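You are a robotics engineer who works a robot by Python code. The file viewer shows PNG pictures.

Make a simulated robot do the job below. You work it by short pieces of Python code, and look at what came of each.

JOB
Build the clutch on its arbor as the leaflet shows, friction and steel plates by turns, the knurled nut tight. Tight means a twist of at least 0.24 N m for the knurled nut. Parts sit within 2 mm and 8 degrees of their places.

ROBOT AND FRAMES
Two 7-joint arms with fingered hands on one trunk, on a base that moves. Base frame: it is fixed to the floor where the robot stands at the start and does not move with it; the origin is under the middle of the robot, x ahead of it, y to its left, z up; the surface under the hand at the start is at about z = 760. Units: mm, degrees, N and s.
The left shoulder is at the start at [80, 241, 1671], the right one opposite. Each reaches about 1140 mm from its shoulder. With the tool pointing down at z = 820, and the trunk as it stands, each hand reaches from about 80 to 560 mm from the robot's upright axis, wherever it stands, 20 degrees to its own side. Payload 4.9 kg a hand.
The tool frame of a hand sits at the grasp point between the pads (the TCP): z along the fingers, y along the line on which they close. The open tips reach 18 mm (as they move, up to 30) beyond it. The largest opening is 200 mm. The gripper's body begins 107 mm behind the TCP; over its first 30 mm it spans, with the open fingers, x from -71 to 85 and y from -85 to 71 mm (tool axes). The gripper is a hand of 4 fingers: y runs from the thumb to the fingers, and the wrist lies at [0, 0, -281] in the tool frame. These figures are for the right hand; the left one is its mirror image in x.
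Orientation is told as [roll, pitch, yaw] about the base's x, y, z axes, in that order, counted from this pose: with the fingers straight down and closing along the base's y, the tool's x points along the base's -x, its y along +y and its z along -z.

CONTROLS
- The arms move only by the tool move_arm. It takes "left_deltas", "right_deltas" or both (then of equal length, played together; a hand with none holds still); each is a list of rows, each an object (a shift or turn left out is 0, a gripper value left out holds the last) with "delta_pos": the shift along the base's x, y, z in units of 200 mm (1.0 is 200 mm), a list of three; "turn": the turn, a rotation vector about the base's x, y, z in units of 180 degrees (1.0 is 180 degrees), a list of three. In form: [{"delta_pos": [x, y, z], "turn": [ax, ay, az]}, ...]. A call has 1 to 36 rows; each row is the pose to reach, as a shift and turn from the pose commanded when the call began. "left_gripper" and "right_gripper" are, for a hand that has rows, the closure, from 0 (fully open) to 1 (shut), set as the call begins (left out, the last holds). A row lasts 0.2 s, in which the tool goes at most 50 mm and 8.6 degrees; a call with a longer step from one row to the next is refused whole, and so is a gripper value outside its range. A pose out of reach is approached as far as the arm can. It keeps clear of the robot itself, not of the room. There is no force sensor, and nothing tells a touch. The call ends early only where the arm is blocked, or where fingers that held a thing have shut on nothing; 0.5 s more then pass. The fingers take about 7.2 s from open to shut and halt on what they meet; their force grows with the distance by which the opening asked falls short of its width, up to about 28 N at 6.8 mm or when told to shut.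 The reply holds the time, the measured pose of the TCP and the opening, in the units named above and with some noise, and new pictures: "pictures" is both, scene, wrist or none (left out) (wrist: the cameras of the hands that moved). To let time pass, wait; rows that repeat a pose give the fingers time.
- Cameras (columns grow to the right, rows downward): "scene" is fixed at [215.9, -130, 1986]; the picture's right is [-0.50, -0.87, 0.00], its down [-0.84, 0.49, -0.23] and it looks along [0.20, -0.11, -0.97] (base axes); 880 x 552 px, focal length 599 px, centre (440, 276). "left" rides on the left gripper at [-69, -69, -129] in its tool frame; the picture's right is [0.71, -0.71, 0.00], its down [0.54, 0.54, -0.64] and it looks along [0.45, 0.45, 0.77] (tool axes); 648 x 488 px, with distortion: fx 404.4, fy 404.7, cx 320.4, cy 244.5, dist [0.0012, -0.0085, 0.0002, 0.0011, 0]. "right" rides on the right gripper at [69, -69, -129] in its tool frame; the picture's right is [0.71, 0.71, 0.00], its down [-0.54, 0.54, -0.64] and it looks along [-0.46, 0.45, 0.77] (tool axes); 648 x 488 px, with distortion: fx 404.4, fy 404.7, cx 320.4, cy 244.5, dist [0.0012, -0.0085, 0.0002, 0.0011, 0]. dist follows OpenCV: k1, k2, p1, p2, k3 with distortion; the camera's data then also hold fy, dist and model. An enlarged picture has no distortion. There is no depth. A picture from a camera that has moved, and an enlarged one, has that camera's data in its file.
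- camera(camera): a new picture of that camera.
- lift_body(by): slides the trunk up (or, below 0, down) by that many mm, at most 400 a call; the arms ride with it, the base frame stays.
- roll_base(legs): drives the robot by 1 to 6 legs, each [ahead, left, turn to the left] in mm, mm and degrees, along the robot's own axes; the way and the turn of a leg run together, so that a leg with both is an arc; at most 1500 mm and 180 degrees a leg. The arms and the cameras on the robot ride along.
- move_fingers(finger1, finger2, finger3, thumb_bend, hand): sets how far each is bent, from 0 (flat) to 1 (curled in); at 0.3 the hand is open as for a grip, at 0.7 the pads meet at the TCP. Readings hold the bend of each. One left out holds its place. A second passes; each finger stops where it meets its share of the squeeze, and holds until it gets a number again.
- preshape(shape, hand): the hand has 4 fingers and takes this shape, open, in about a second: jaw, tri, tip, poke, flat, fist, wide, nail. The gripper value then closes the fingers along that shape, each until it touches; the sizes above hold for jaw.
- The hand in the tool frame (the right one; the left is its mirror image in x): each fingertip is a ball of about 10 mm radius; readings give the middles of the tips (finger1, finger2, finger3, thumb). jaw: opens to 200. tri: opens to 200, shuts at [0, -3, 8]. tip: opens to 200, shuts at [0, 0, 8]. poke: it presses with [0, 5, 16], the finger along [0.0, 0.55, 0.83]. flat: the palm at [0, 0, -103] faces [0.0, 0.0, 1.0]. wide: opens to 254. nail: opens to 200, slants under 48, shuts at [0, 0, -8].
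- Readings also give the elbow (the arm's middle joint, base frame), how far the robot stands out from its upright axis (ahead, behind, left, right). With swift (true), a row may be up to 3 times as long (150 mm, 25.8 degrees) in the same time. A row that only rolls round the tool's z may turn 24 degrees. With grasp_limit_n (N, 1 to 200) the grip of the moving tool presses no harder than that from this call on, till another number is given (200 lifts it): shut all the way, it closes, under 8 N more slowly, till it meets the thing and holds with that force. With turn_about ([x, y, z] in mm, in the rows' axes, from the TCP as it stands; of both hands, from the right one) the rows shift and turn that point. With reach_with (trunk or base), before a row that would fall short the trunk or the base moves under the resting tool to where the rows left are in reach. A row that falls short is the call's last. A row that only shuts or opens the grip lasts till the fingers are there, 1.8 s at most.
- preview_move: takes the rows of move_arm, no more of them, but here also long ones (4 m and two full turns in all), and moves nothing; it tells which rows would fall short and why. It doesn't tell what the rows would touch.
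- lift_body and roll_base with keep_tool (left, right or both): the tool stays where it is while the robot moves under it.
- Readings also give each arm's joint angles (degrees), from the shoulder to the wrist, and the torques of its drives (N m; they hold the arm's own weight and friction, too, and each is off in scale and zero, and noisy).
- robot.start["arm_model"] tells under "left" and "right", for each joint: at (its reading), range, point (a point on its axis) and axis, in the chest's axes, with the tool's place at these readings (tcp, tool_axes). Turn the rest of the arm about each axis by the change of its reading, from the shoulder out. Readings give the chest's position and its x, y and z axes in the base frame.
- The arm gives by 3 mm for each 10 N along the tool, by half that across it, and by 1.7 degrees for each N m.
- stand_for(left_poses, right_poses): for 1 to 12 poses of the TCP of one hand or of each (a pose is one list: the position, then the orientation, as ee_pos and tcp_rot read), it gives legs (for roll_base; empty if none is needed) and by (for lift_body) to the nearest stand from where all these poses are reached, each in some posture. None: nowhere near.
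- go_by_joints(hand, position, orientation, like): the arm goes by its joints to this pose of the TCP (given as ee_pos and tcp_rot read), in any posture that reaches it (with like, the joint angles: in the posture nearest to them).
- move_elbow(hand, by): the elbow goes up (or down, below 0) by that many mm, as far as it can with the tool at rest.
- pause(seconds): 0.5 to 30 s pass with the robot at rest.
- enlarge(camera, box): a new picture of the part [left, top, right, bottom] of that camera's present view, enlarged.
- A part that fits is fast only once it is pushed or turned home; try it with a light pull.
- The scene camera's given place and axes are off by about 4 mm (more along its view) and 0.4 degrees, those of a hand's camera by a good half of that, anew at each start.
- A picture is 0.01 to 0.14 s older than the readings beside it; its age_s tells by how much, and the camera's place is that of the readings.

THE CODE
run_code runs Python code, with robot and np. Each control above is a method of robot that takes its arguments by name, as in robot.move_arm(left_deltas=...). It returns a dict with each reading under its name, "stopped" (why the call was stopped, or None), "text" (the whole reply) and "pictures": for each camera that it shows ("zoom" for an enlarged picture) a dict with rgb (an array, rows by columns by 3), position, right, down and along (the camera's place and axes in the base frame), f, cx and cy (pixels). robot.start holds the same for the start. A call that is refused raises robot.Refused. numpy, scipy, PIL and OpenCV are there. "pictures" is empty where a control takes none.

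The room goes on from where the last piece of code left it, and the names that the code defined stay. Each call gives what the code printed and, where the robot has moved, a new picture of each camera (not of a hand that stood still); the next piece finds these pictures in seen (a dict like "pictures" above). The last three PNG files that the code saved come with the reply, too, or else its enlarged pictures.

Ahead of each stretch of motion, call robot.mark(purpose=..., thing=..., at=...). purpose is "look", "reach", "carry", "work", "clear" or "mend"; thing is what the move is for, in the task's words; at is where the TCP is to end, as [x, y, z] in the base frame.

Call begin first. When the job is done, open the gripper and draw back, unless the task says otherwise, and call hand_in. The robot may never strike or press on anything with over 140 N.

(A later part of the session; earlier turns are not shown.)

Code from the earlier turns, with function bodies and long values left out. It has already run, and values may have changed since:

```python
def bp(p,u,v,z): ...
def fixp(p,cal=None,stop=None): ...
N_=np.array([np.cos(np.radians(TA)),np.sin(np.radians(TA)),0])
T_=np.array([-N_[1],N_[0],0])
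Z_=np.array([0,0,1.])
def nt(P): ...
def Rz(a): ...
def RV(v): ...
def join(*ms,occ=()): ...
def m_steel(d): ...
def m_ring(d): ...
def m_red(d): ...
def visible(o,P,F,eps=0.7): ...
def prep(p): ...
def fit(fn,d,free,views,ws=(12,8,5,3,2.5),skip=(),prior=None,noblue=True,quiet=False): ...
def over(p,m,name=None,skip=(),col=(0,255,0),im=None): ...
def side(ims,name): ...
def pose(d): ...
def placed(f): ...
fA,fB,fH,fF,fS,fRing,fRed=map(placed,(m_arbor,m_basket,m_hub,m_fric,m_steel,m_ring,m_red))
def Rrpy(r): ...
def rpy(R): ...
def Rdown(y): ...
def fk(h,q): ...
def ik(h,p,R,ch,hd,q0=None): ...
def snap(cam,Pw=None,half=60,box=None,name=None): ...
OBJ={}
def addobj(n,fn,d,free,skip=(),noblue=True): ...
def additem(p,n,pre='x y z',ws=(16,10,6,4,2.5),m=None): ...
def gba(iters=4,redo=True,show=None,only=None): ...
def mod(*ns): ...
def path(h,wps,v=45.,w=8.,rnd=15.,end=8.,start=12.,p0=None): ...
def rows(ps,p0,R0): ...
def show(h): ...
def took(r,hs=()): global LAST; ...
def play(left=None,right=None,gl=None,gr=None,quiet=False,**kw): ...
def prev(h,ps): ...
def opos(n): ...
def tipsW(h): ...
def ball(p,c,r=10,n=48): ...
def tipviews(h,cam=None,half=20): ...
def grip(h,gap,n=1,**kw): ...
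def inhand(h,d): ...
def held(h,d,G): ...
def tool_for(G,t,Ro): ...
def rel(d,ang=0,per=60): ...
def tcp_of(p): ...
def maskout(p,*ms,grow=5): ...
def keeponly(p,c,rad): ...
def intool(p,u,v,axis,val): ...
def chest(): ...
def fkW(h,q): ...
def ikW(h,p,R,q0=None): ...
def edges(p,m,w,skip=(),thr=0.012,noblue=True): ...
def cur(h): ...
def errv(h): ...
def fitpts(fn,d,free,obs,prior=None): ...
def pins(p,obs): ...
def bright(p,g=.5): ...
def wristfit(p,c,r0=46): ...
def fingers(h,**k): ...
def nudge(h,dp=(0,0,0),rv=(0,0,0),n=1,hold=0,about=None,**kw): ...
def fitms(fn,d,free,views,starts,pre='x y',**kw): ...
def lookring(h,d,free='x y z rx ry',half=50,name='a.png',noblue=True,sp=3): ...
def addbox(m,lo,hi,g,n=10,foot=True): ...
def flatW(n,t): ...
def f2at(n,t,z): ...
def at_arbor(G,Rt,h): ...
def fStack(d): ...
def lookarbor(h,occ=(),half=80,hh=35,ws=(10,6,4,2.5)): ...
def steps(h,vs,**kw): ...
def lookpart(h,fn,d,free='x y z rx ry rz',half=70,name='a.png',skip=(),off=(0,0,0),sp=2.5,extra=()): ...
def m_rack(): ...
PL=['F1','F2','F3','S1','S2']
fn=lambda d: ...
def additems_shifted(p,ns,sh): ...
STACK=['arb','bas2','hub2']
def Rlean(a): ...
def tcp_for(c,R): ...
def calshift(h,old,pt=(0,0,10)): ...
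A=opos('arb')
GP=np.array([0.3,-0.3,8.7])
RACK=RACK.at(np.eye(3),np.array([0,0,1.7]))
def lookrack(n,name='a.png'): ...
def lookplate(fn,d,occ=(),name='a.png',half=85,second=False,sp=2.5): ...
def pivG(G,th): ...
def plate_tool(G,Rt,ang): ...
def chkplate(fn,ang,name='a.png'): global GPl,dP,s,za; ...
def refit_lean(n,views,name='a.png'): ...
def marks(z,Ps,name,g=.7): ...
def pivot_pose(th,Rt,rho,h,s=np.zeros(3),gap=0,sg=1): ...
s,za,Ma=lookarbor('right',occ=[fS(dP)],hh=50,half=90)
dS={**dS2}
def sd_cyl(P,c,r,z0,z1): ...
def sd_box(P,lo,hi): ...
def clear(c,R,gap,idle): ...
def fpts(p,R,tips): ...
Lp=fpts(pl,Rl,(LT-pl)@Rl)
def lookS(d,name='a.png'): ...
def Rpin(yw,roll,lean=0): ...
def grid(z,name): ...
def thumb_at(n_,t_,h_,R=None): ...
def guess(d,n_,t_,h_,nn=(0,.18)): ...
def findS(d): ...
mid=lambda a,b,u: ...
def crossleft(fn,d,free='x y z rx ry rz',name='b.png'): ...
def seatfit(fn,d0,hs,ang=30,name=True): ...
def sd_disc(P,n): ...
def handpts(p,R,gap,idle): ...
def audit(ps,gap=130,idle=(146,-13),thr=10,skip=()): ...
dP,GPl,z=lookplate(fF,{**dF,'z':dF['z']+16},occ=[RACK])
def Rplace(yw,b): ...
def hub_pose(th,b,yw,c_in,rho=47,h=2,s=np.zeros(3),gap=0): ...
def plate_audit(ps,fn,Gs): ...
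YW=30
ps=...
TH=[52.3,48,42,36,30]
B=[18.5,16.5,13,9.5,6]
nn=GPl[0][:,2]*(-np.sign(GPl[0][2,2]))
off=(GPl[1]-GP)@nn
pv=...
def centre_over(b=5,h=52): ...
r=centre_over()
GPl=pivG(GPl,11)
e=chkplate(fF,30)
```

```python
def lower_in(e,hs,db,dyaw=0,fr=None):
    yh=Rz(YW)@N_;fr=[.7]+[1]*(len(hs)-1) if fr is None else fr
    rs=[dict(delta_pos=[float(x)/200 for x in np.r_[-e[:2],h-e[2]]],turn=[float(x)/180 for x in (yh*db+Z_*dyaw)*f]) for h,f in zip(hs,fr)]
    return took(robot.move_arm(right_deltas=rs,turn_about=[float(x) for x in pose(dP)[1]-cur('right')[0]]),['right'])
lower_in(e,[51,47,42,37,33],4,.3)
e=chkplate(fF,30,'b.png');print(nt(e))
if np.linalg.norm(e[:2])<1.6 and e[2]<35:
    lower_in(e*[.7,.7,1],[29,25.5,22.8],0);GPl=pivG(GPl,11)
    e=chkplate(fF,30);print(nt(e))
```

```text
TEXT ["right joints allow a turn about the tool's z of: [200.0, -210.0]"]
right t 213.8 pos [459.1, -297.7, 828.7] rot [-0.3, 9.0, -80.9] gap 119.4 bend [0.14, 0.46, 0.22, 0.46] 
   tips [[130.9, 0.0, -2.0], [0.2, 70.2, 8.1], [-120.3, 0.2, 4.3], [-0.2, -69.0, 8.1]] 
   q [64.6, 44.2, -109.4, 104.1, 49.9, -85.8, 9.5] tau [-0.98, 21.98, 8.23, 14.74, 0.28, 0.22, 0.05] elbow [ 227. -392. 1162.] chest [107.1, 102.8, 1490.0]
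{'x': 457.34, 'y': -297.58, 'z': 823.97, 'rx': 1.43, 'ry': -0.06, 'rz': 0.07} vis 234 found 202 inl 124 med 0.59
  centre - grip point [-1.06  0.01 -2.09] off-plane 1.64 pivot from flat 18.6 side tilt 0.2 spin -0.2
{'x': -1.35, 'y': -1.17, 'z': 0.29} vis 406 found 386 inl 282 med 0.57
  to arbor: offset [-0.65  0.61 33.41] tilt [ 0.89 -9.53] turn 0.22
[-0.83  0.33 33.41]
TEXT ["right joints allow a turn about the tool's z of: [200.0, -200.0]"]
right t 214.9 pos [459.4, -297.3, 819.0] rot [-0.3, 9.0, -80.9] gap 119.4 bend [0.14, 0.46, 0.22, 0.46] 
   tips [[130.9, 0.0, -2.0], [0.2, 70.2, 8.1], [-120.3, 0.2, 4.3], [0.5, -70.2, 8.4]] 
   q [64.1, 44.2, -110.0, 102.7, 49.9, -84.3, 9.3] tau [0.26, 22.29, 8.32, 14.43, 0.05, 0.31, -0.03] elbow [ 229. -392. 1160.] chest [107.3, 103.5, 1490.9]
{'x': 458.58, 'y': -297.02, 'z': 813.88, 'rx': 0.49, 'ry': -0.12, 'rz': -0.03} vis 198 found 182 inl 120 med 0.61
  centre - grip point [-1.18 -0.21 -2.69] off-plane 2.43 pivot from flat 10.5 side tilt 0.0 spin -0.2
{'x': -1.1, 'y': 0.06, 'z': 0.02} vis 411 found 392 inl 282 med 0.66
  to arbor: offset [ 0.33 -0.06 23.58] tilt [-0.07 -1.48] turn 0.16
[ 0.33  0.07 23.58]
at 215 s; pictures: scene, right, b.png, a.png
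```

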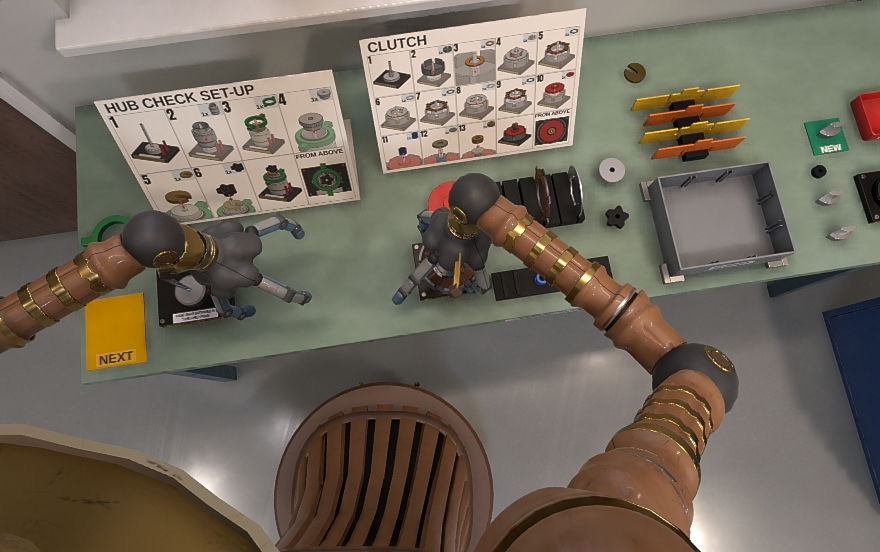

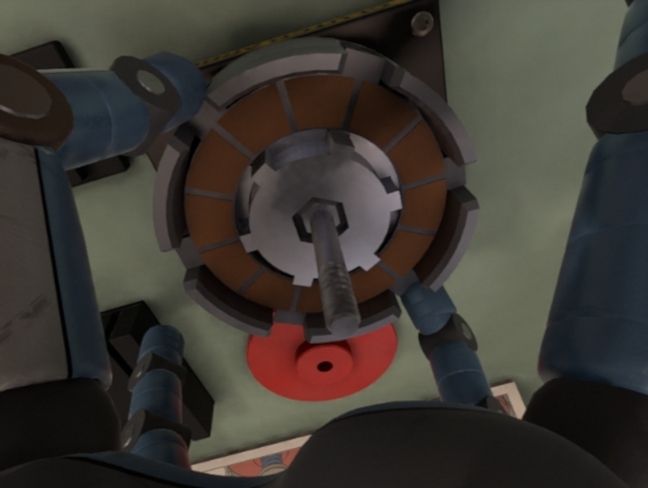

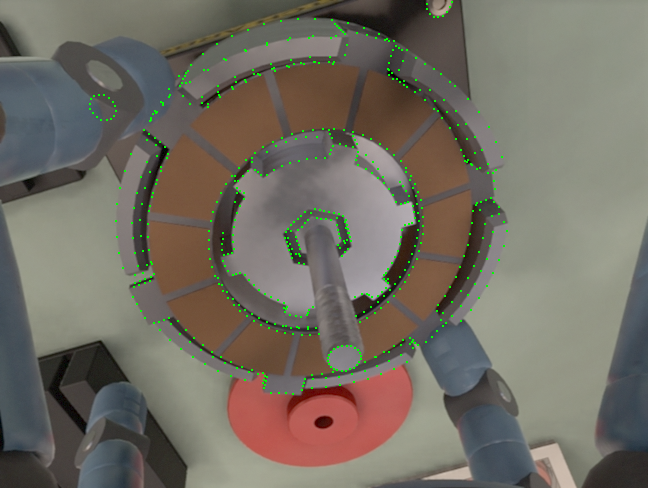

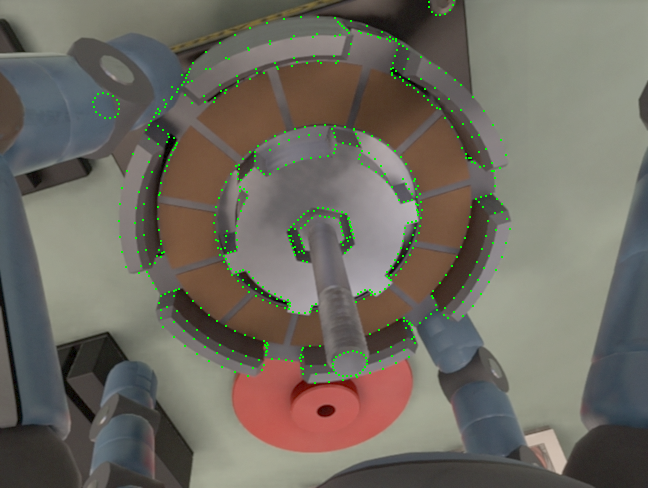

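```python
zs=snap('scene',opos('S2')-T_*50,110);q=refit_lean('S2',[zs]);OBJ['S2']['d']['a']=30;print(nt(opos('S2')))
RS2=Rlean(-25);pS=tcp_for(opos('S2'),RS2);p0,R0_=cur('right')
ps=path('right',[(p0+[0,0,45],R0_),(np.r_[p0[:2],925],R0_),(np.r_[(pS*.8+p0*.2)[:2],928],mid(R0_,RS2,.65)),(pS+[0,0,70],RS2),(pS+[0,0,28],RS2)],v=42,rnd=15)
audit(ps,124);print('pick');audit([(pS,RS2)],114,(146,-13));audit([(pS,RS2)],101,(131,-2));audit([(pS,RS2)],101,(116,7))
prev('right',ps+[(pS,RS2)])
for yw in (0,60,120):
    Rq=Rpin(yw,0,36);xh=Rz(yw)@T_;pq=tcp_for(A-xh*5+[0,0,51],Rq);print(yw)
    audit([(pq,Rq)],101,(116,7));audit([(pq,Rq)],114,(146,-13))
    R1=Rpin(yw*.8,0,5)
    pp=path('right',[(pS+[0,0,135],RS2),(tcp_for(A+[0,0,150],R1),R1),(pq,Rq)],p0=(pS,RS2))
    prev('right',ps+[(pS,RS2)]+pp)
```

```text
{'l': 2.3, 't': -0.66, 'n': 0.07, 'a': 40.47} vis 231 found 219 inl 210 med 0.21
{'l': 2.299854261046039, 't': -0.6630091610945579, 'n': 0.06604643952056125, 'a': 40.47372810875673, '_in': 210}
[ 645.97 -390.46  817.31]
0 [ 534.61 -108.21  823.84] {'f basket': -1.7, 'th basket': -0.6}
1 [ 534.61 -108.21  846.83] {'f basket': 9.4}
2 [ 534.61 -108.21  880.4 ] {}
3 [ 537.5  -115.61  915.92] {}
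4 [ 551.76 -152.01  917.1 ] {}
5 [ 566.05 -188.45  917.64] {}
6 [ 580.36 -224.9   918.19] {}
7 [ 594.69 -261.36  918.75] {}
8 [ 609.03 -297.82  919.32] {}
9 [ 623.36 -334.18  918.39] {}
10 [ 635.18 -363.66  902.85] {}
11 [ 644.27 -386.26  888.25] {}
12 [ 645.96 -390.45  867.62] {}
13 [ 645.97 -390.46  852.94] {}
14 [ 645.97 -390.46  845.31] {}
pick
0 [ 645.97 -390.46  817.31] {'-x table': 3.3, 'f S2': 3.0, 'th S2': 3.0}
0 [ 645.97 -390.46  817.31] {'-x table': -0.3, 'f S2': -3.5, 'th S2': -3.5}
0 [ 645.97 -390.46  817.31] {'+x F3': 1.8, '-x table': -2.1, '-x cyl': 7.2, 'f S2': -3.5, 'th S2': -3.5}
preview 16 every row is in reach
right fingertips at the last pose, as now bent (base frame): [[502.0, -493.0, 882.0], [525.0, -626.0, 817.0], [419.0, -704.0, 770.0], [394.0, -575.0, 817.0]]
0
0 [ 535.96 -114.4   841.28] {'+x base': 8.4, '+x table': 2.6, 'f basket': 2.0, 'th basket': 2.0}
0 [ 535.96 -114.4   841.28] {'+x table': 1.2, 'f basket': 2.9, 'th basket': 2.9}
preview 34 every row is in reach
right fingertips at the last pose, as now bent (base frame): [[499.0, -198.0, 771.0], [523.0, -328.0, 841.0], [423.0, -391.0, 916.0], [393.0, -277.0, 841.0]]
60
0 [ 540.29 -111.9   841.28] {'+x base': 6.5, '+x table': 2.6, 'f basket': 2.0, 'th basket': 2.0}
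0 [ 540.29 -111.9   841.28] {'+x table': 1.2, 'f basket': 2.9, 'th basket': 2.9}
preview 34 every row is in reach
right fingertips at the last pose, as now bent (base frame): [[392.0, -214.0, 771.0], [517.0, -258.0, 841.0], [522.0, -376.0, 916.0], [408.0, -345.0, 841.0]]
120
0 [ 540.29 -106.9   841.28] {'+x base': 6.5, '+x table': 2.6, 'f basket': 2.0, 'th basket': 2.0}
0 [ 540.29 -106.9   841.28] {'+x table': 1.2, 'f basket': 2.9, 'th basket': 2.9}
preview 20 every row is in reach
right fingertips at the last pose, as now bent (base frame): [[353.0, -314.0, 771.0], [453.0, -228.0, 841.0], [558.0, -283.0, 916.0], [475.0, -366.0, 841.0]]
at 215 s; pictures: scene, a.png
```

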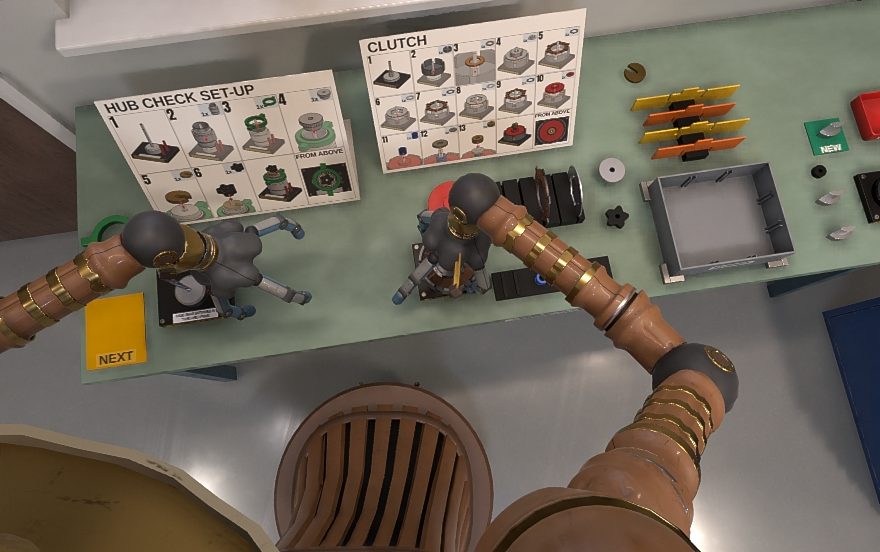

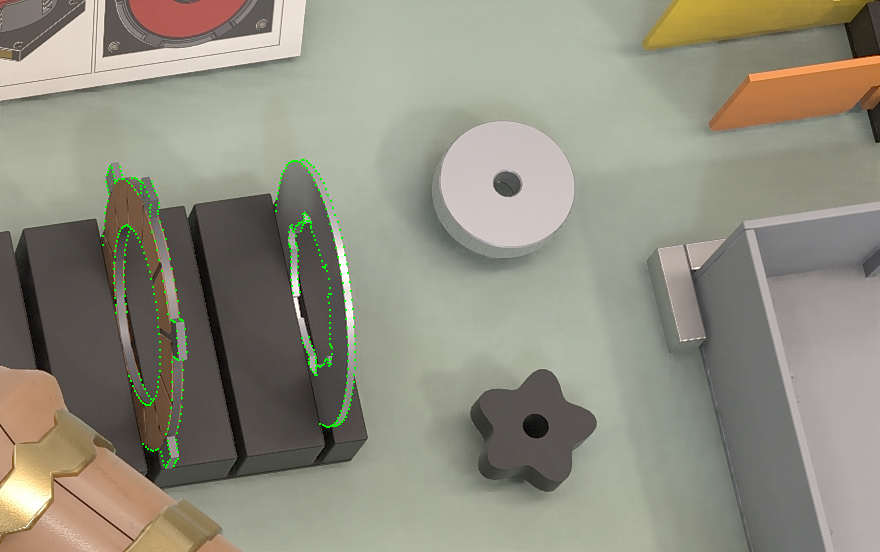

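```python
for uv in ((657,249),(678,343),(648,260),(670,352)): print(nt(np.array(bp(fixp(zs),*uv,772 if uv[0] in (657,678) else 760)).ravel()))
RS2=Rlean(-24);pS=tcp_for(opos('S2'),RS2);p0,R0_=cur('right')
robot.mark(purpose='clear',thing='friction plate',at=[float(p0[0]),float(p0[1]),920.])
grip('right',134,n=1,grasp_limit_n=8)
p0,R0_=cur('right')
robot.mark(purpose='reach',thing='steel plate',at=[float(x) for x in pS])
ps=path('right',[(p0+[0,0,45],R0_),(np.r_[p0[:2],920],R0_),(np.r_[(pS*.8+p0*.2)[:2],925],mid(R0_,RS2,.65)),(pS+[0,0,70],RS2),(pS+[0,0,28],RS2)],v=42,rnd=15)
audit(ps[3:],134)
r=play(right=ps)
dS_,e=lookrack('S2',name='a.png');print('centre-GP in tool',e@cur('right')[1])
zl=snap('left',A+[0,0,30],60);bright(zl,.6).save('b.png');zs=snap('scene',A+[0,0,25],70);bright(zs,.7).save('c.png')
```

```text
[ 659.38 -549.16  772.  ]
[ 617.79 -548.39  772.  ]
[ 659.23 -549.34  760.  ]
[ 618.09 -549.21  760.  ]
TEXT ["right joints allow a turn about the tool's z of: [200.0, -200.0]"]
right t 216.4 pos [459.4, -297.3, 819.3] rot [-0.3, 9.0, -80.9] gap 133.2 bend [0.0, 0.43, 0.0, 0.43] 
   tips [[143.0, 0.2, -11.4], [0.1, 76.1, 8.1], [-142.9, -0.1, -11.2], [0.4, -75.3, 7.5]] 
   q [64.1, 44.2, -110.0, 102.7, 49.9, -84.3, 9.3] tau [-0.17, 22.88, 8.32, 13.66, 0.17, 0.24, 0.01] elbow [ 229. -392. 1160.] chest [107.2, 103.6, 1490.9]
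0 [ 542.69 -129.05  911.94] {}
1 [ 557.83 -167.65  912.85] {}
2 [ 572.99 -206.25  913.76] {}
3 [ 588.17 -244.86  914.69] {}
4 [ 603.36 -283.47  915.62] {}
5 [ 618.58 -322.1   916.5 ] {}
6 [ 632.3  -356.5   905.17] {}
7 [ 642.87 -382.77  890.92] {}
8 [ 645.96 -390.44  869.81] {}
9 [ 645.97 -390.46  853.62] {}
10 [ 645.97 -390.46  845.31] {}
TEXT ["right joints allow a turn about the tool's z of: [190.0, -160.0]"]
right t 219.7 pos [457.4, -606.0, 851.7] rot [0.1, 23.9, -111.3] gap 133.2 bend [0.0, 0.43, 0.0, 0.43] 
   tips [[143.0, 0.1, -10.2], [0.1, 76.1, 8.1], [-145.0, 0.0, -13.2], [0.4, -75.3, 7.5]] 
   q [63.5, 50.4, -82.5, 65.0, 74.7, -82.9, -9.9] tau [0.56, 39.53, 8.58, 11.2, 0.67, 0.14, 0.09] elbow [ 247. -433. 1210.] chest [107.4, 101.5, 1490.5]
   rows 14 miss [-1.25 -2.15 -0.89] [-0.2   0.01 -0.02]
{'x': 456.89, 'y': -598.24, 'z': 817.85} vis 173 found 173 inl 90 med 0.97
  plate minus grip point (n,t,z) [ -2.26   2.09 -26.56] frame shift [-2.6   0.6   0.54]
centre-GP in tool [-8.81 -2.29 25.14]
at 220 s; pictures: scene, right, a.png, b.png, c.png
```

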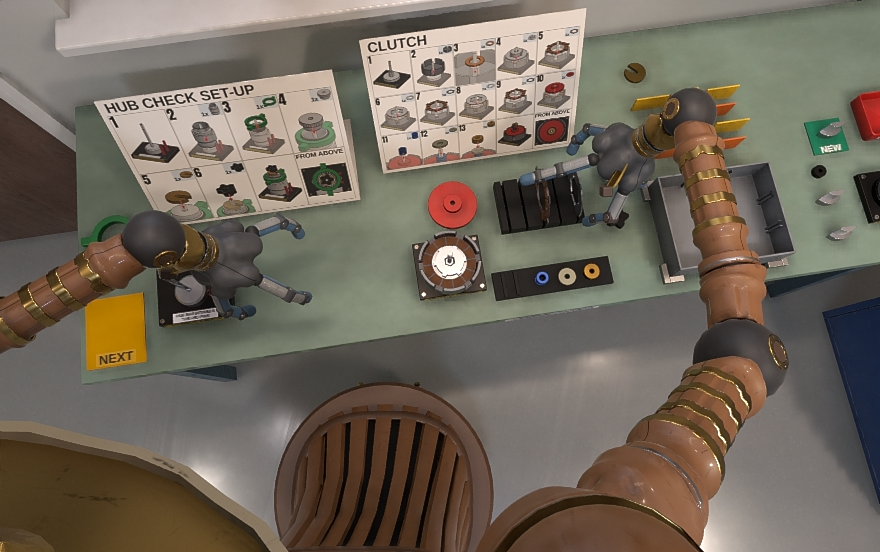

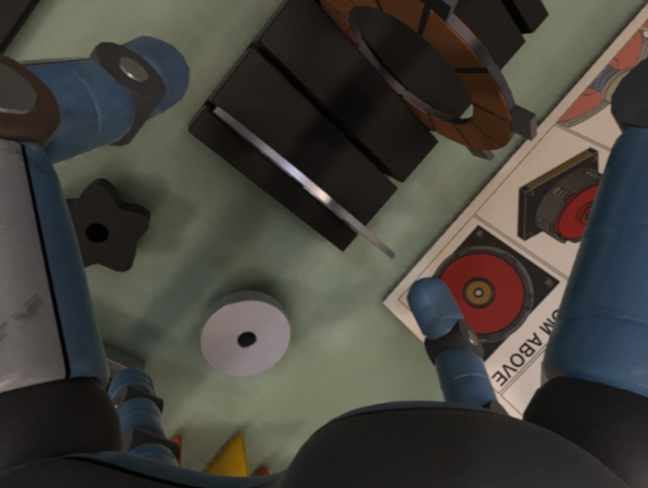

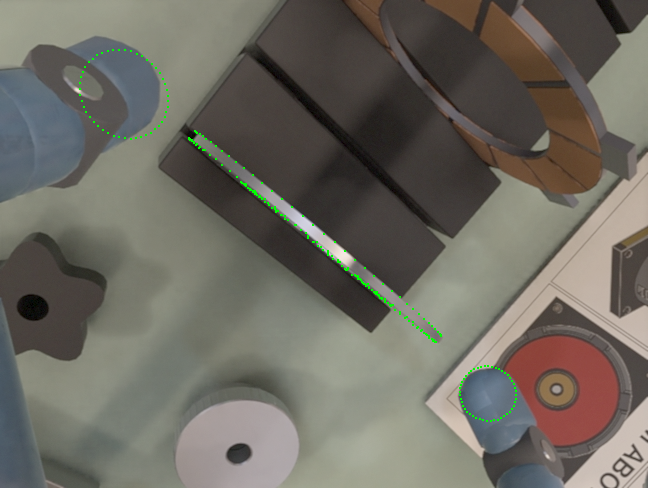

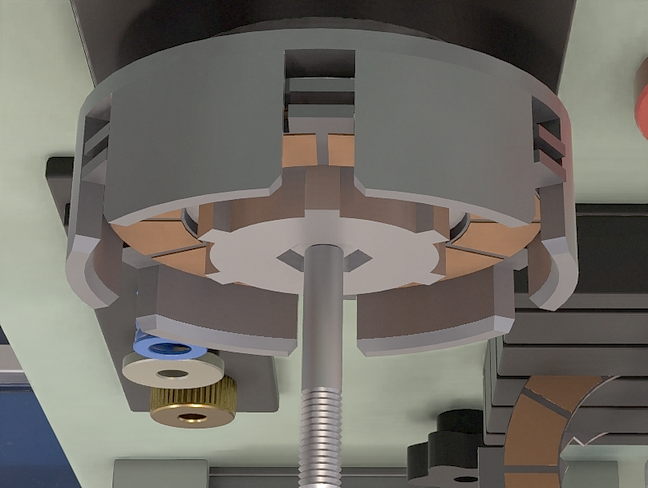

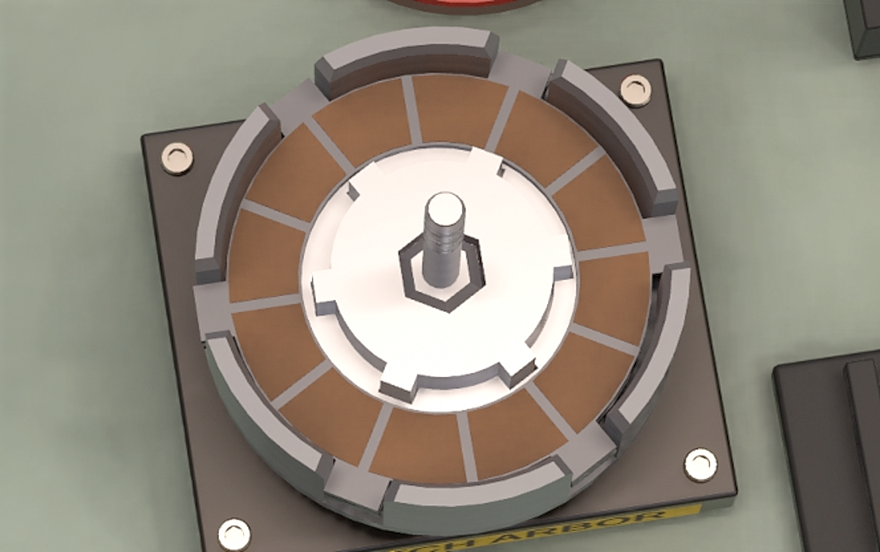

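```python
OBJ['f2']={'fn':fF,'d':{**OBJ['f1']['d'],'z':A[2]+22}}
def lookS2():
    z=snap('right',opos('F3')-T_*30,100);z['_occ']=[RACK]
    d=fitms(fF,OBJ['F3']['d'],'x y z',[z],[{}]);sh=pose(d)[1]-opos('F3')
    z=snap('right',opos('S2'),75);z['_occ']=[RACK];d0=OBJ['S2']['d']
    def mk(q):
        c=opos('S2')+sh+T_*q['t'];return {**d0,'x':c[0],'y':c[1],'z':c[2]}
    q=fit(lambda q:fS(mk(q)),dict(t=0),'t',[z],ws=(6,4,2.5),skip=('in','notch'));d=mk(q)
    e=pose(d)[1]-cur('right')[0]-cur('right')[1]@GP;print('shift',sh,'e',nt(e),'tool',e@cur('right')[1])
    over(z,join(fS(d),*[ball(z,c) for c in tipsW('right')],occ=[RACK]),'a.png',im=bright(z,.6));return d,e
dS_,e=lookS2()
CB=np.array([-1.4,0,-2.1]);e2=e-RS2@CB
steps('right',[e2*[1,1,.25],e2*[1,1,.6],e2*[1,1,.87],e2],right_gripper=1-115/200)
dS_,e=lookS2();print('to go',nt(e-RS2@CB))
```

```text
{'x': 484.25, 'y': -532.77, 'z': 821.93} vis 171 found 170 inl 149 med 0.38
{'t': -0.21} vis 106 found 106 inl 96 med 0.30
shift [-0.95  0.28 -0.47] e [ -0.62   2.19 -27.57] tool [-9.13 -0.65 26.1 ]
TEXT ["right joints allow a turn about the tool's z of: [190.0, -160.0]"]
right t 221.8 pos [459.8, -598.9, 823.2] rot [0.0, 24.0, -111.3] gap 115.1 bend [0.0, 0.47, 0.0, 0.47] 
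   tips [[146.2, 0.7, -12.5], [0.1, 66.4, 8.8], [-146.2, 0.1, -13.2], [-0.4, -67.0, 7.9]] 
   q [62.0, 49.6, -83.4, 61.7, 75.0, -80.3, -11.6] tau [-1.0, 39.18, 8.65, 10.99, 0.72, 0.02, 0.11] elbow [ 252. -425. 1204.] chest [107.1, 102.6, 1489.8]
{'x': 484.57, 'y': -532.45, 'z': 822.81} vis 174 found 174 inl 139 med 0.35
{'t': -0.16} vis 83 found 80 inl 73 med 0.34
shift [-0.63  0.6   0.41] e [-0.3  -3.82  0.35] tool [-3.35 -0.3  -1.87]
to go [-0.3  -1.68 -0.99]
at 222 s; pictures: scene, right, a.png
```

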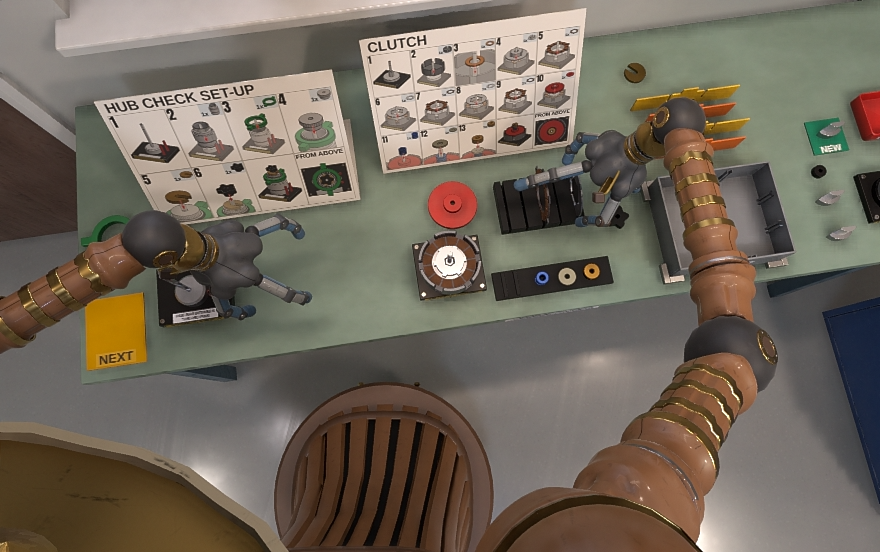

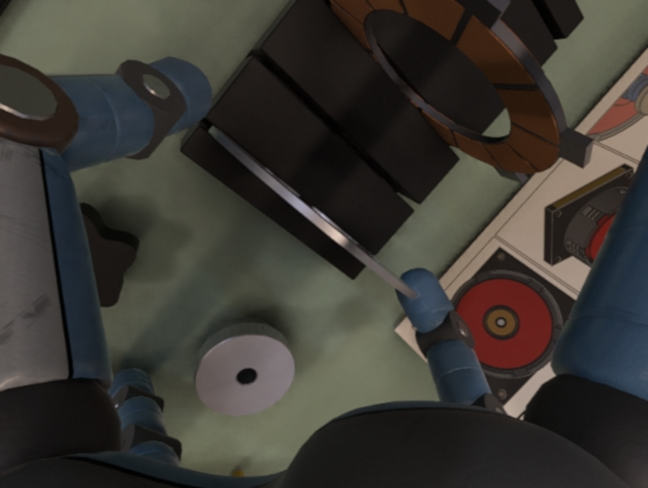

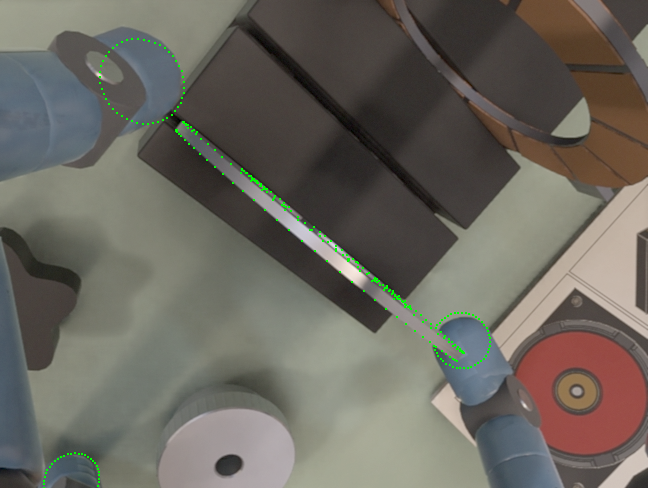

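```python
steps('right',[(e-RS2@CB)*.9])
dS_,e=lookS2();er=e-RS2@CB;print('to go',nt(er))
if abs(nt(er)[1])<.55 and abs(er[2])<1.2:
    grip('right',92,n=4,grasp_limit_n=8)
    dS_,e=lookS2()
```

```text
TEXT ["right joints allow a turn about the tool's z of: [190.0, -160.0]"]
right t 222.3 pos [459.0, -600.1, 822.2] rot [0.2, 24.1, -111.5] gap 115.1 bend [0.0, 0.47, 0.0, 0.47] 
   tips [[146.2, 0.7, -12.5], [0.1, 66.4, 8.8], [-146.2, 0.1, -13.2], [-0.4, -67.0, 7.9]] 
   q [61.9, 49.5, -83.3, 61.3, 75.1, -80.2, -11.8] tau [-0.44, 40.53, 8.48, 10.91, 0.82, -0.08, 0.04] elbow [ 256. -421. 1201.] chest [107.3, 102.6, 1489.8]
{'x': 486.64, 'y': -532.37, 'z': 822.13} vis 171 found 170 inl 138 med 0.49
{'t': -0.43} vis 80 found 80 inl 67 med 0.39
shift [ 1.43  0.69 -0.26] e [-0.39 -3.38  1.5 ] tool [-2.48 -0.4  -2.75]
to go [-0.39 -1.25  0.15]
at 222 s; pictures: scene, a.png
```

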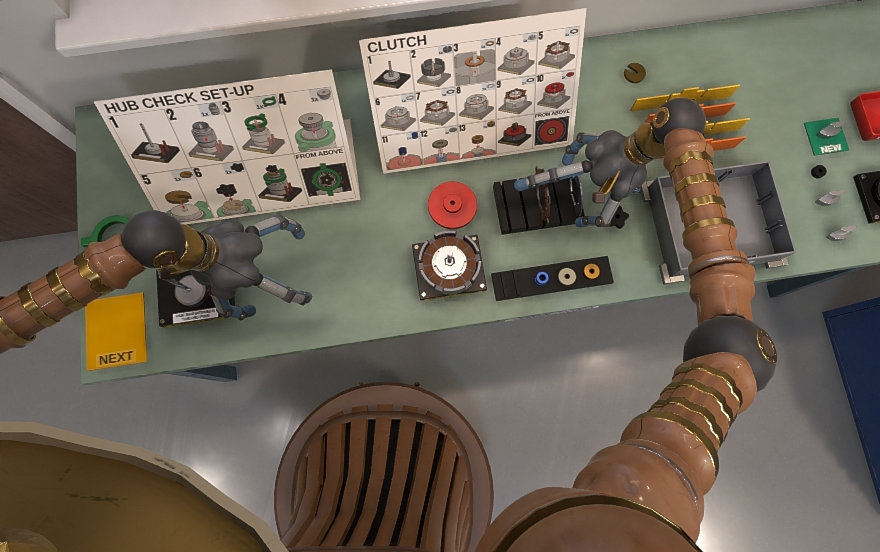

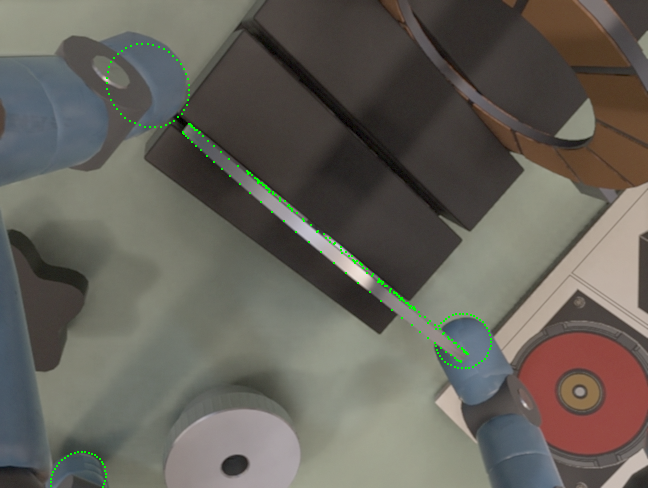

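```python
steps('right',[er*1.15])
dS_,e=lookS2();er=e-RS2@CB;print('to go',nt(er))
if abs(nt(er)[1])<.6 and abs(er[2])<1.2:
    grip('right',92,n=4,grasp_limit_n=8)
    dS_,e=lookS2()
```

```text
TEXT ["right joints allow a turn about the tool's z of: [190.0, -160.0]"]
right t 222.8 pos [457.7, -600.7, 821.8] rot [0.2, 24.1, -111.5] gap 115.1 bend [0.0, 0.47, 0.0, 0.47] 
   tips [[146.2, 0.7, -12.5], [0.1, 66.4, 8.8], [-146.2, 0.1, -13.2], [-0.4, -67.0, 7.9]] 
   q [62.1, 49.5, -83.3, 61.4, 75.0, -80.3, -12.0] tau [-0.37, 40.67, 8.75, 10.64, 0.84, -0.05, 0.03] elbow [ 252. -424. 1202.] chest [107.2, 102.6, 1489.8]
{'x': 482.87, 'y': -532.46, 'z': 821.8} vis 171 found 170 inl 138 med 0.47
{'t': -0.25} vis 79 found 79 inl 63 med 0.45
shift [-2.33  0.59 -0.6 ] e [ 0.71 -2.11  1.64] tool [-1.27  0.7  -2.36]
to go [0.71 0.02 0.29]
TEXT ["right joints allow a turn about the tool's z of: [190.0, -160.0]"]
right t 224.4 pos [457.2, -601.4, 822.2] rot [0.2, 24.0, -111.5] gap 100.7 bend [0.25, 0.5, 0.18, 0.5] 
   tips [[117.8, 0.1, 5.2], [0.5, 59.9, 8.4], [-124.8, 0.0, 2.9], [-0.2, -59.5, 7.9]] 
   q [62.1, 49.5, -83.3, 61.4, 74.9, -80.3, -11.9] tau [-0.09, 40.59, 8.56, 11.51, 0.96, -0.01, 0.08] elbow [ 255. -426. 1207.] chest [107.3, 102.5, 1489.8]
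{'x': 483.04, 'y': -532.07, 'z': 821.74} vis 166 found 165 inl 132 med 0.45
{'t': -0.42} vis 69 found 35 inl 29 med 0.37
shift [-2.17  0.99 -0.66] e [ 0.6  -1.18  1.38] tool [-0.52  0.6  -1.74]
at 224 s; pictures: scene, right, a.png
```

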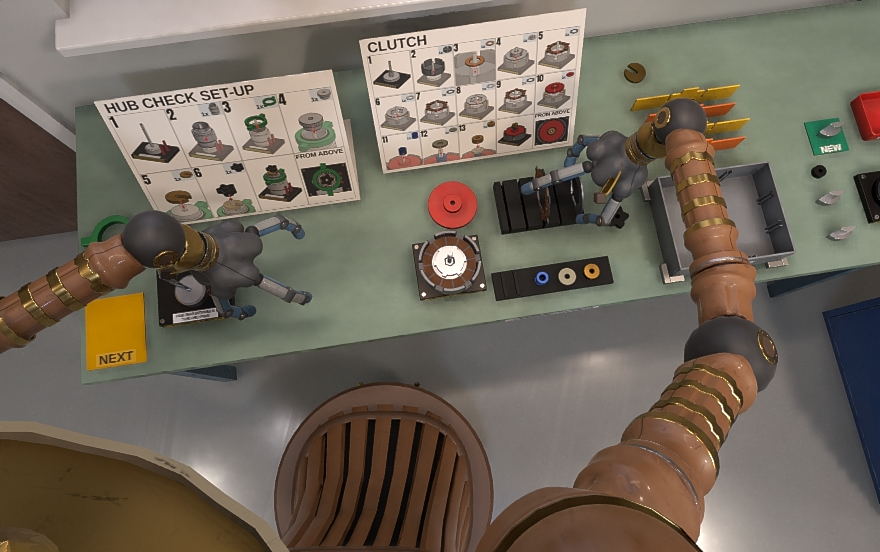

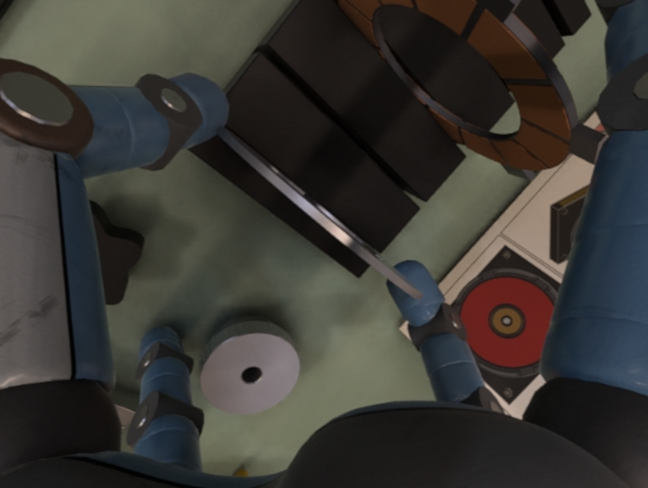

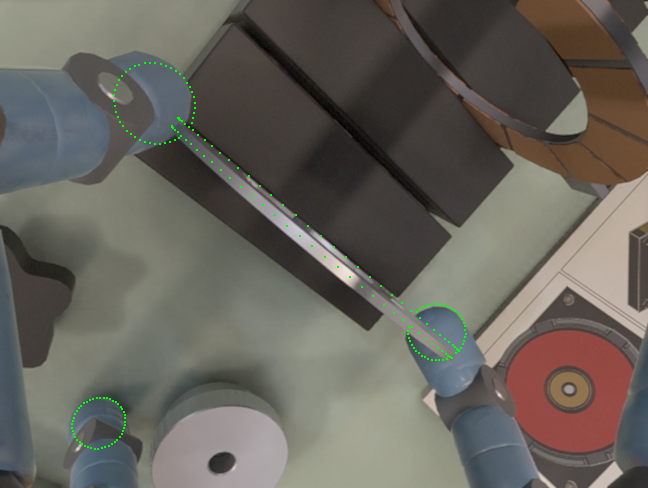

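```python
def edgeon(G,name='a.png',occ=()):
    """angle about the pinch axis, side turn and off-plane shift of a plate seen edge-on"""
    p,R=cur('right');z=snap('right',p+R@G[1],75);z['_occ']=list(occ);nn=G[0][:,2]*(-np.sign(G[0][2,2]))
    ul=np.cross([0,1,0],nn)
    def mkG(q): return (RV([0,q['b'],0])@RV(ul*q['s'])@G[0],G[1]+nn*q['o'])
    q=fitms(lambda q:fS(held('right',dS,mkG(q))),dict(b=0,s=0,o=0),'b s o',[z],[{'b':b,'o':o} for b in (-3,-1.5,0,1.5,3) for o in (-1,0,1)],pre=None)
    G=mkG(q);nn=G[0][:,2]*(-np.sign(G[0][2,2]))
    print('  centre-GP',G[1]-GP,'off-plane %.2f'%((G[1]-GP)@nn),'pivot %.1f'%np.degrees(np.arctan2(nn[0],-nn[2])),'side %.1f'%np.degrees(np.arcsin(nn[1])))
    if name: over(z,join(fS(held('right',dS,G)),occ=occ),name,im=bright(z,.6))
    return G,z
GPl,z=edgeon(inhand('right',dS_),occ=[RACK])
```

```text
{'b': 1.28, 's': -0.27, 'o': 0.45} vis 171 found 163 inl 131 med 0.37
  centre-GP [-0.93  0.6  -1.94] off-plane 1.65 pivot -65.2 side 0.2
at 224 s; pictures: a.png
```

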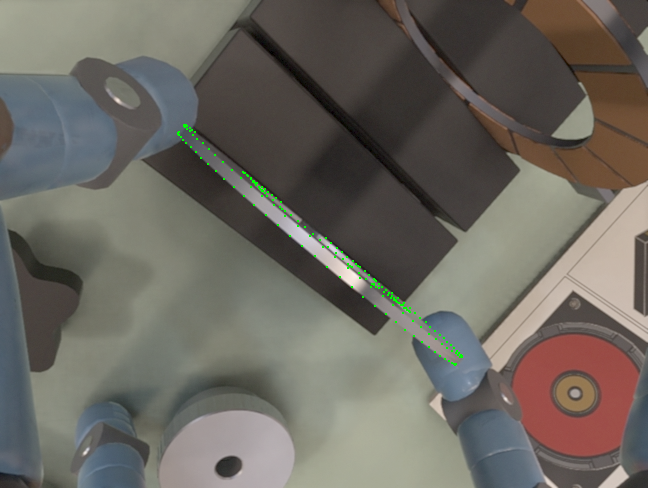

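```python
PL.remove('S2');dP=held('right',dS,GPl);p0,R0_=cur('right');xh=Rz(60)@T_
def s2_pose(x,h,ln,yw=60): R=Rpin(yw,0,ln);return A+xh*x+[0,0,h]-R@GPl[1],R
up=Z_+T_*.014
ps=path('right',[(p0+up*32,R0_,11),(p0+up*32+[0,0,96],Rpin(3,0,-21)),(np.r_[(p0*.55+A*.45)[:2],958],Rpin(28,0,-9)),s2_pose(-6,128,6,57),s2_pose(-3,95,14),s2_pose(-4,75,27),s2_pose(-5,60,36)],v=32,w=7,rnd=14,start=6,end=5)
audit(ps,101,(117,6));plate_audit(ps,fS,[GPl]*len(ps));prev('right',ps)
p,R=ps[-1];print('wrist',nt(p+R@[0,0,-281]),'cam',nt(p+R@[69,-69,-129]),'body to left',min(np.linalg.norm(p+R@[0,0,-k]-Lp,axis=1).min() for k in range(100,330,10)))
```

```text
0 [ 642.98 -389.45  824.18] {'+x F3': 8.1, '-x table': 7.6}
1 [ 642.98 -389.3   834.92] {}
2 [ 642.98 -389.19  845.66] {}
3 [ 642.93 -389.24  873.06] {}
4 [ 642.88 -389.37  904.25] {}
5 [ 642.63 -388.99  935.42] {}
6 [ 632.81 -364.03  944.36] {}
7 [ 621.57 -335.31  945.8 ] {}
8 [ 610.38 -306.61  947.26] {}
9 [ 599.24 -277.93  948.73] {}
10 [ 588.59 -249.27  946.14] {}
11 [ 578.45 -220.84  939.88] {}
12 [ 568.35 -192.39  933.64] {}
13 [ 558.29 -163.92  927.41] {}
14 [ 548.26 -135.42  921.22] {}
15 [ 539.88 -112.77  908.91] {}
16 [ 538.18 -111.38  884.61] {}
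17 [ 538.59 -111.62  872.27] {}
18 [ 539.23 -111.99  862.57] {}
19 [ 539.8  -112.32  855.06] {}
20 [ 540.17 -112.53  850.23] {}
21 [ 540.32 -112.62  848.17] {'+x base': 8.3, '+x table': 9.7, 'f basket': 8.9, 'th basket': 8.9}
0 [ 107.63 -281.68   35.3 ] {'rod': 280.8, 'wall': 223.6, 'hub': 257.9, 'low': -17.7, 'F3': 67.0}
1 [ 107.63 -281.53   46.04] {'rod': 280.7, 'wall': 223.6, 'hub': 258.0, 'low': -7.0, 'F3': 67.2}
2 [ 107.63 -281.41   56.78] {'rod': 280.6, 'wall': 224.0, 'hub': 258.4, 'low': 3.8, 'F3': 67.1}
3 [ 107.6  -281.43   84.2 ] {'rod': 281.2, 'wall': 226.9, 'hub': 261.5, 'low': 31.2, 'F3': 67.3}
4 [ 107.58 -281.53  115.42] {'rod': 283.2, 'wall': 232.8, 'hub': 267.5, 'low': 62.4, 'F3': 68.3}
5 [ 107.35 -281.11  146.61] {'rod': 286.9, 'wall': 241.0, 'hub': 275.4, 'low': 93.6, 'F3': 70.3}
6 [  97.65 -256.02  155.63] {'rod': 267.0, 'wall': 222.7, 'hub': 256.9, 'low': 102.8, 'F3': 49.3}
7 [  86.52 -227.15  157.14] {'rod': 242.6, 'wall': 198.3, 'hub': 232.4, 'low': 104.6, 'F3': 26.8}
8 [  75.42 -198.27  158.66] {'rod': 215.3, 'wall': 173.4, 'hub': 207.2, 'low': 106.5, 'F3': 17.9}
9 [  64.36 -169.41  160.19] {'rod': 186.1, 'wall': 148.4, 'hub': 181.4, 'low': 108.5, 'F3': 36.0}
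10 [  53.74 -140.57  157.66] {'rod': 155.3, 'wall': 122.4, 'hub': 154.4, 'low': 106.6, 'F3': 58.6}
11 [  43.6  -111.97  151.46] {'rod': 123.9, 'wall': 96.2, 'hub': 126.7, 'low': 101.2, 'F3': 82.0}
12 [ 33.48 -83.35 145.27] {'rod': 93.2, 'wall': 72.8, 'hub': 100.3, 'low': 95.9, 'F3': 106.7}
13 [ 23.37 -54.7  139.1 ] {'rod': 64.2, 'wall': 55.1, 'hub': 76.7, 'low': 90.8, 'F3': 132.0}
14 [ 13.29 -26.04 132.94] {'rod': 37.6, 'wall': 47.6, 'hub': 58.0, 'low': 85.7, 'F3': 157.7}
15 [  4.8   -3.21 120.68] {'rod': 16.5, 'wall': 43.5, 'hub': 42.9, 'low': 75.3, 'F3': 175.9}
16 [ 2.89 -1.67 96.43] {'rod': 15.8, 'wall': 25.5, 'hub': 23.0, 'low': 54.4, 'F3': 170.3}
17 [ 3.08 -1.78 84.13] {'rod': 18.1, 'wall': 16.7, 'hub': 18.5, 'low': 46.2, 'F3': 166.5}
18 [ 3.52 -2.03 74.44] {'rod': 13.4, 'wall': 10.4, 'hub': 18.9, 'low': 40.8, 'F3': 163.8}
19 [ 3.94 -2.28 66.91] {'rod': 14.1, 'wall': 6.2, 'hub': 15.2, 'low': 36.6, 'F3': 162.0}
20 [ 4.22 -2.43 62.07] {'rod': 14.6, 'wall': 4.0, 'hub': 12.4, 'low': 34.1, 'F3': 161.0}
21 [ 4.33 -2.5  60.  ] {'rod': 14.8, 'wall': 3.2, 'hub': 11.3, 'low': 33.0, 'F3': 160.6}
preview 22 every row is in reach
right fingertips at the last pose, as now bent (base frame): [[403.0, -226.0, 782.0], [511.0, -265.0, 849.0], [525.0, -379.0, 926.0], [417.0, -340.0, 848.0]]
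wrist [ 393.22  -27.34 1082.72] cam [ 387.75 -103.86  919.19] body to left 242.6811841502379
at 224 s; pictures: scene
```

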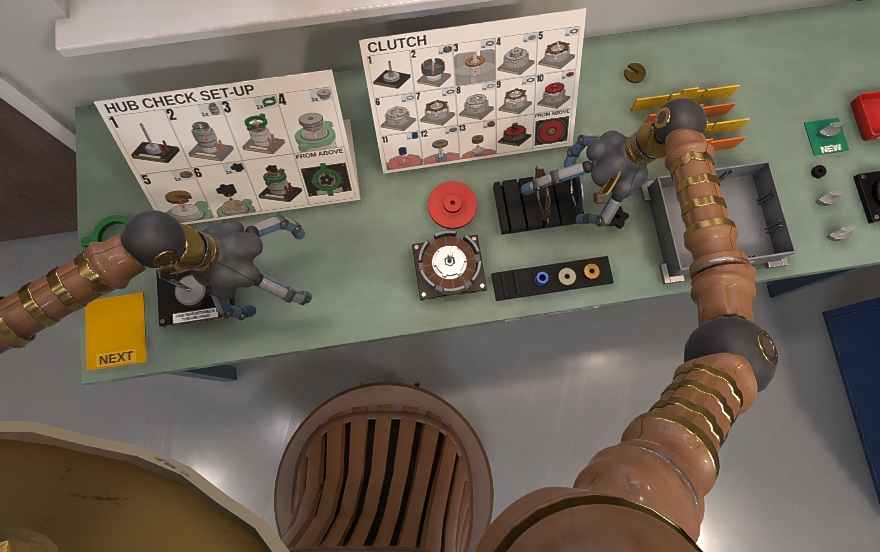

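```python
ps=path('right',[(p0+up*32,R0_,11),(p0+up*32+[0,0,96],Rpin(3,0,-21)),(np.r_[(p0*.55+A*.45)[:2],958],Rpin(28,0,-9)),s2_pose(-6,128,6,57),s2_pose(-3,97,14),s2_pose(-3,82,27),s2_pose(-4,71,36)],v=32,w=7,rnd=14,start=6,end=5)
robot.mark(purpose='carry',thing='steel plate',at=[float(x) for x in s2_pose(-5,51.4,36)[0]])
r=play(right=ps)
GPl,z=edgeon(GPl,name=None);dP=held('right',dS,GPl)
def look3(fn,d,name=True):
    V=[];S=[]
    for h in ('right','left','scene'):
        s_,z,M=lookarbor(h,occ=[fn(d)],half=78,hh=42)
        q=dict(z);q['position']=np.array(z['position'],float)-s_;q['_occ']=[mod(*STACK)];V.append(q);S.append(s_)
    d={**d,'x':d['x']-S[0][0],'y':d['y']-S[0][1],'z':d['z']-S[0][2]}
    d=fitms(fn,d,'x y z rx ry rz',V,[{}]);Ro,t=pose(d);nz=Ro[:,2]*np.sign(Ro[2,2])
    if name:
        for z,n in zip(V,'abc'): over(z,join(mod(*STACK),fn(d)),n+'.png',im=bright(z,.6))
    return d,S,V
d3,S,V=look3(fS,dP);print(nt(pose(d3)[1]-A))
```

```text
TEXT ["right joints allow a turn about the tool's z of: [190.0, -230.0]"]
right t 229.7 pos [460.6, -297.9, 866.6] rot [0.3, -35.7, -51.4] gap 100.8 bend [0.26, 0.5, 0.16, 0.5] 
   tips [[115.2, -0.3, 5.9], [0.5, 59.9, 8.4], [-128.7, 0.5, -0.1], [-0.2, -59.5, 7.9]] 
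   q [58.6, 51.8, -133.9, 120.8, 0.1, -90.5, 16.5] tau [0.29, 21.7, 7.27, 14.94, -2.11, -0.14, 0.01] elbow [ 257. -411. 1190.] chest [108.1, 101.7, 1489.3]
   rows 22 miss [ 1.28 -0.92 -1.06] [ 0.47 -0.16  0.21]
{'b': -2.56, 's': 0.68, 'o': 0.77} vis 238 found 235 inl 196 med 0.24
  centre-GP [-1.63  0.6  -2.26] off-plane 2.48 pivot -62.7 side -0.5
{'x': -0.65, 'y': -0.27, 'z': -1.39} vis 410 found 365 inl 283 med 0.49
{'x': 0.26, 'y': -0.3, 'z': -0.35} vis 401 found 373 inl 303 med 0.37
{'x': 1.27, 'y': -1.15, 'z': -6.09} vis 415 found 151 inl 88 med 0.70
{'x': 462.38, 'y': -300.65, 'z': 862.18, 'rx': -0.24, 'ry': 1.81, 'rz': -2.5} vis 565 found 348 inl 277 med 0.49
[ 4.15 -2.27 71.9 ]
at 230 s; pictures: scene, right, a.png, b.png, c.png
```

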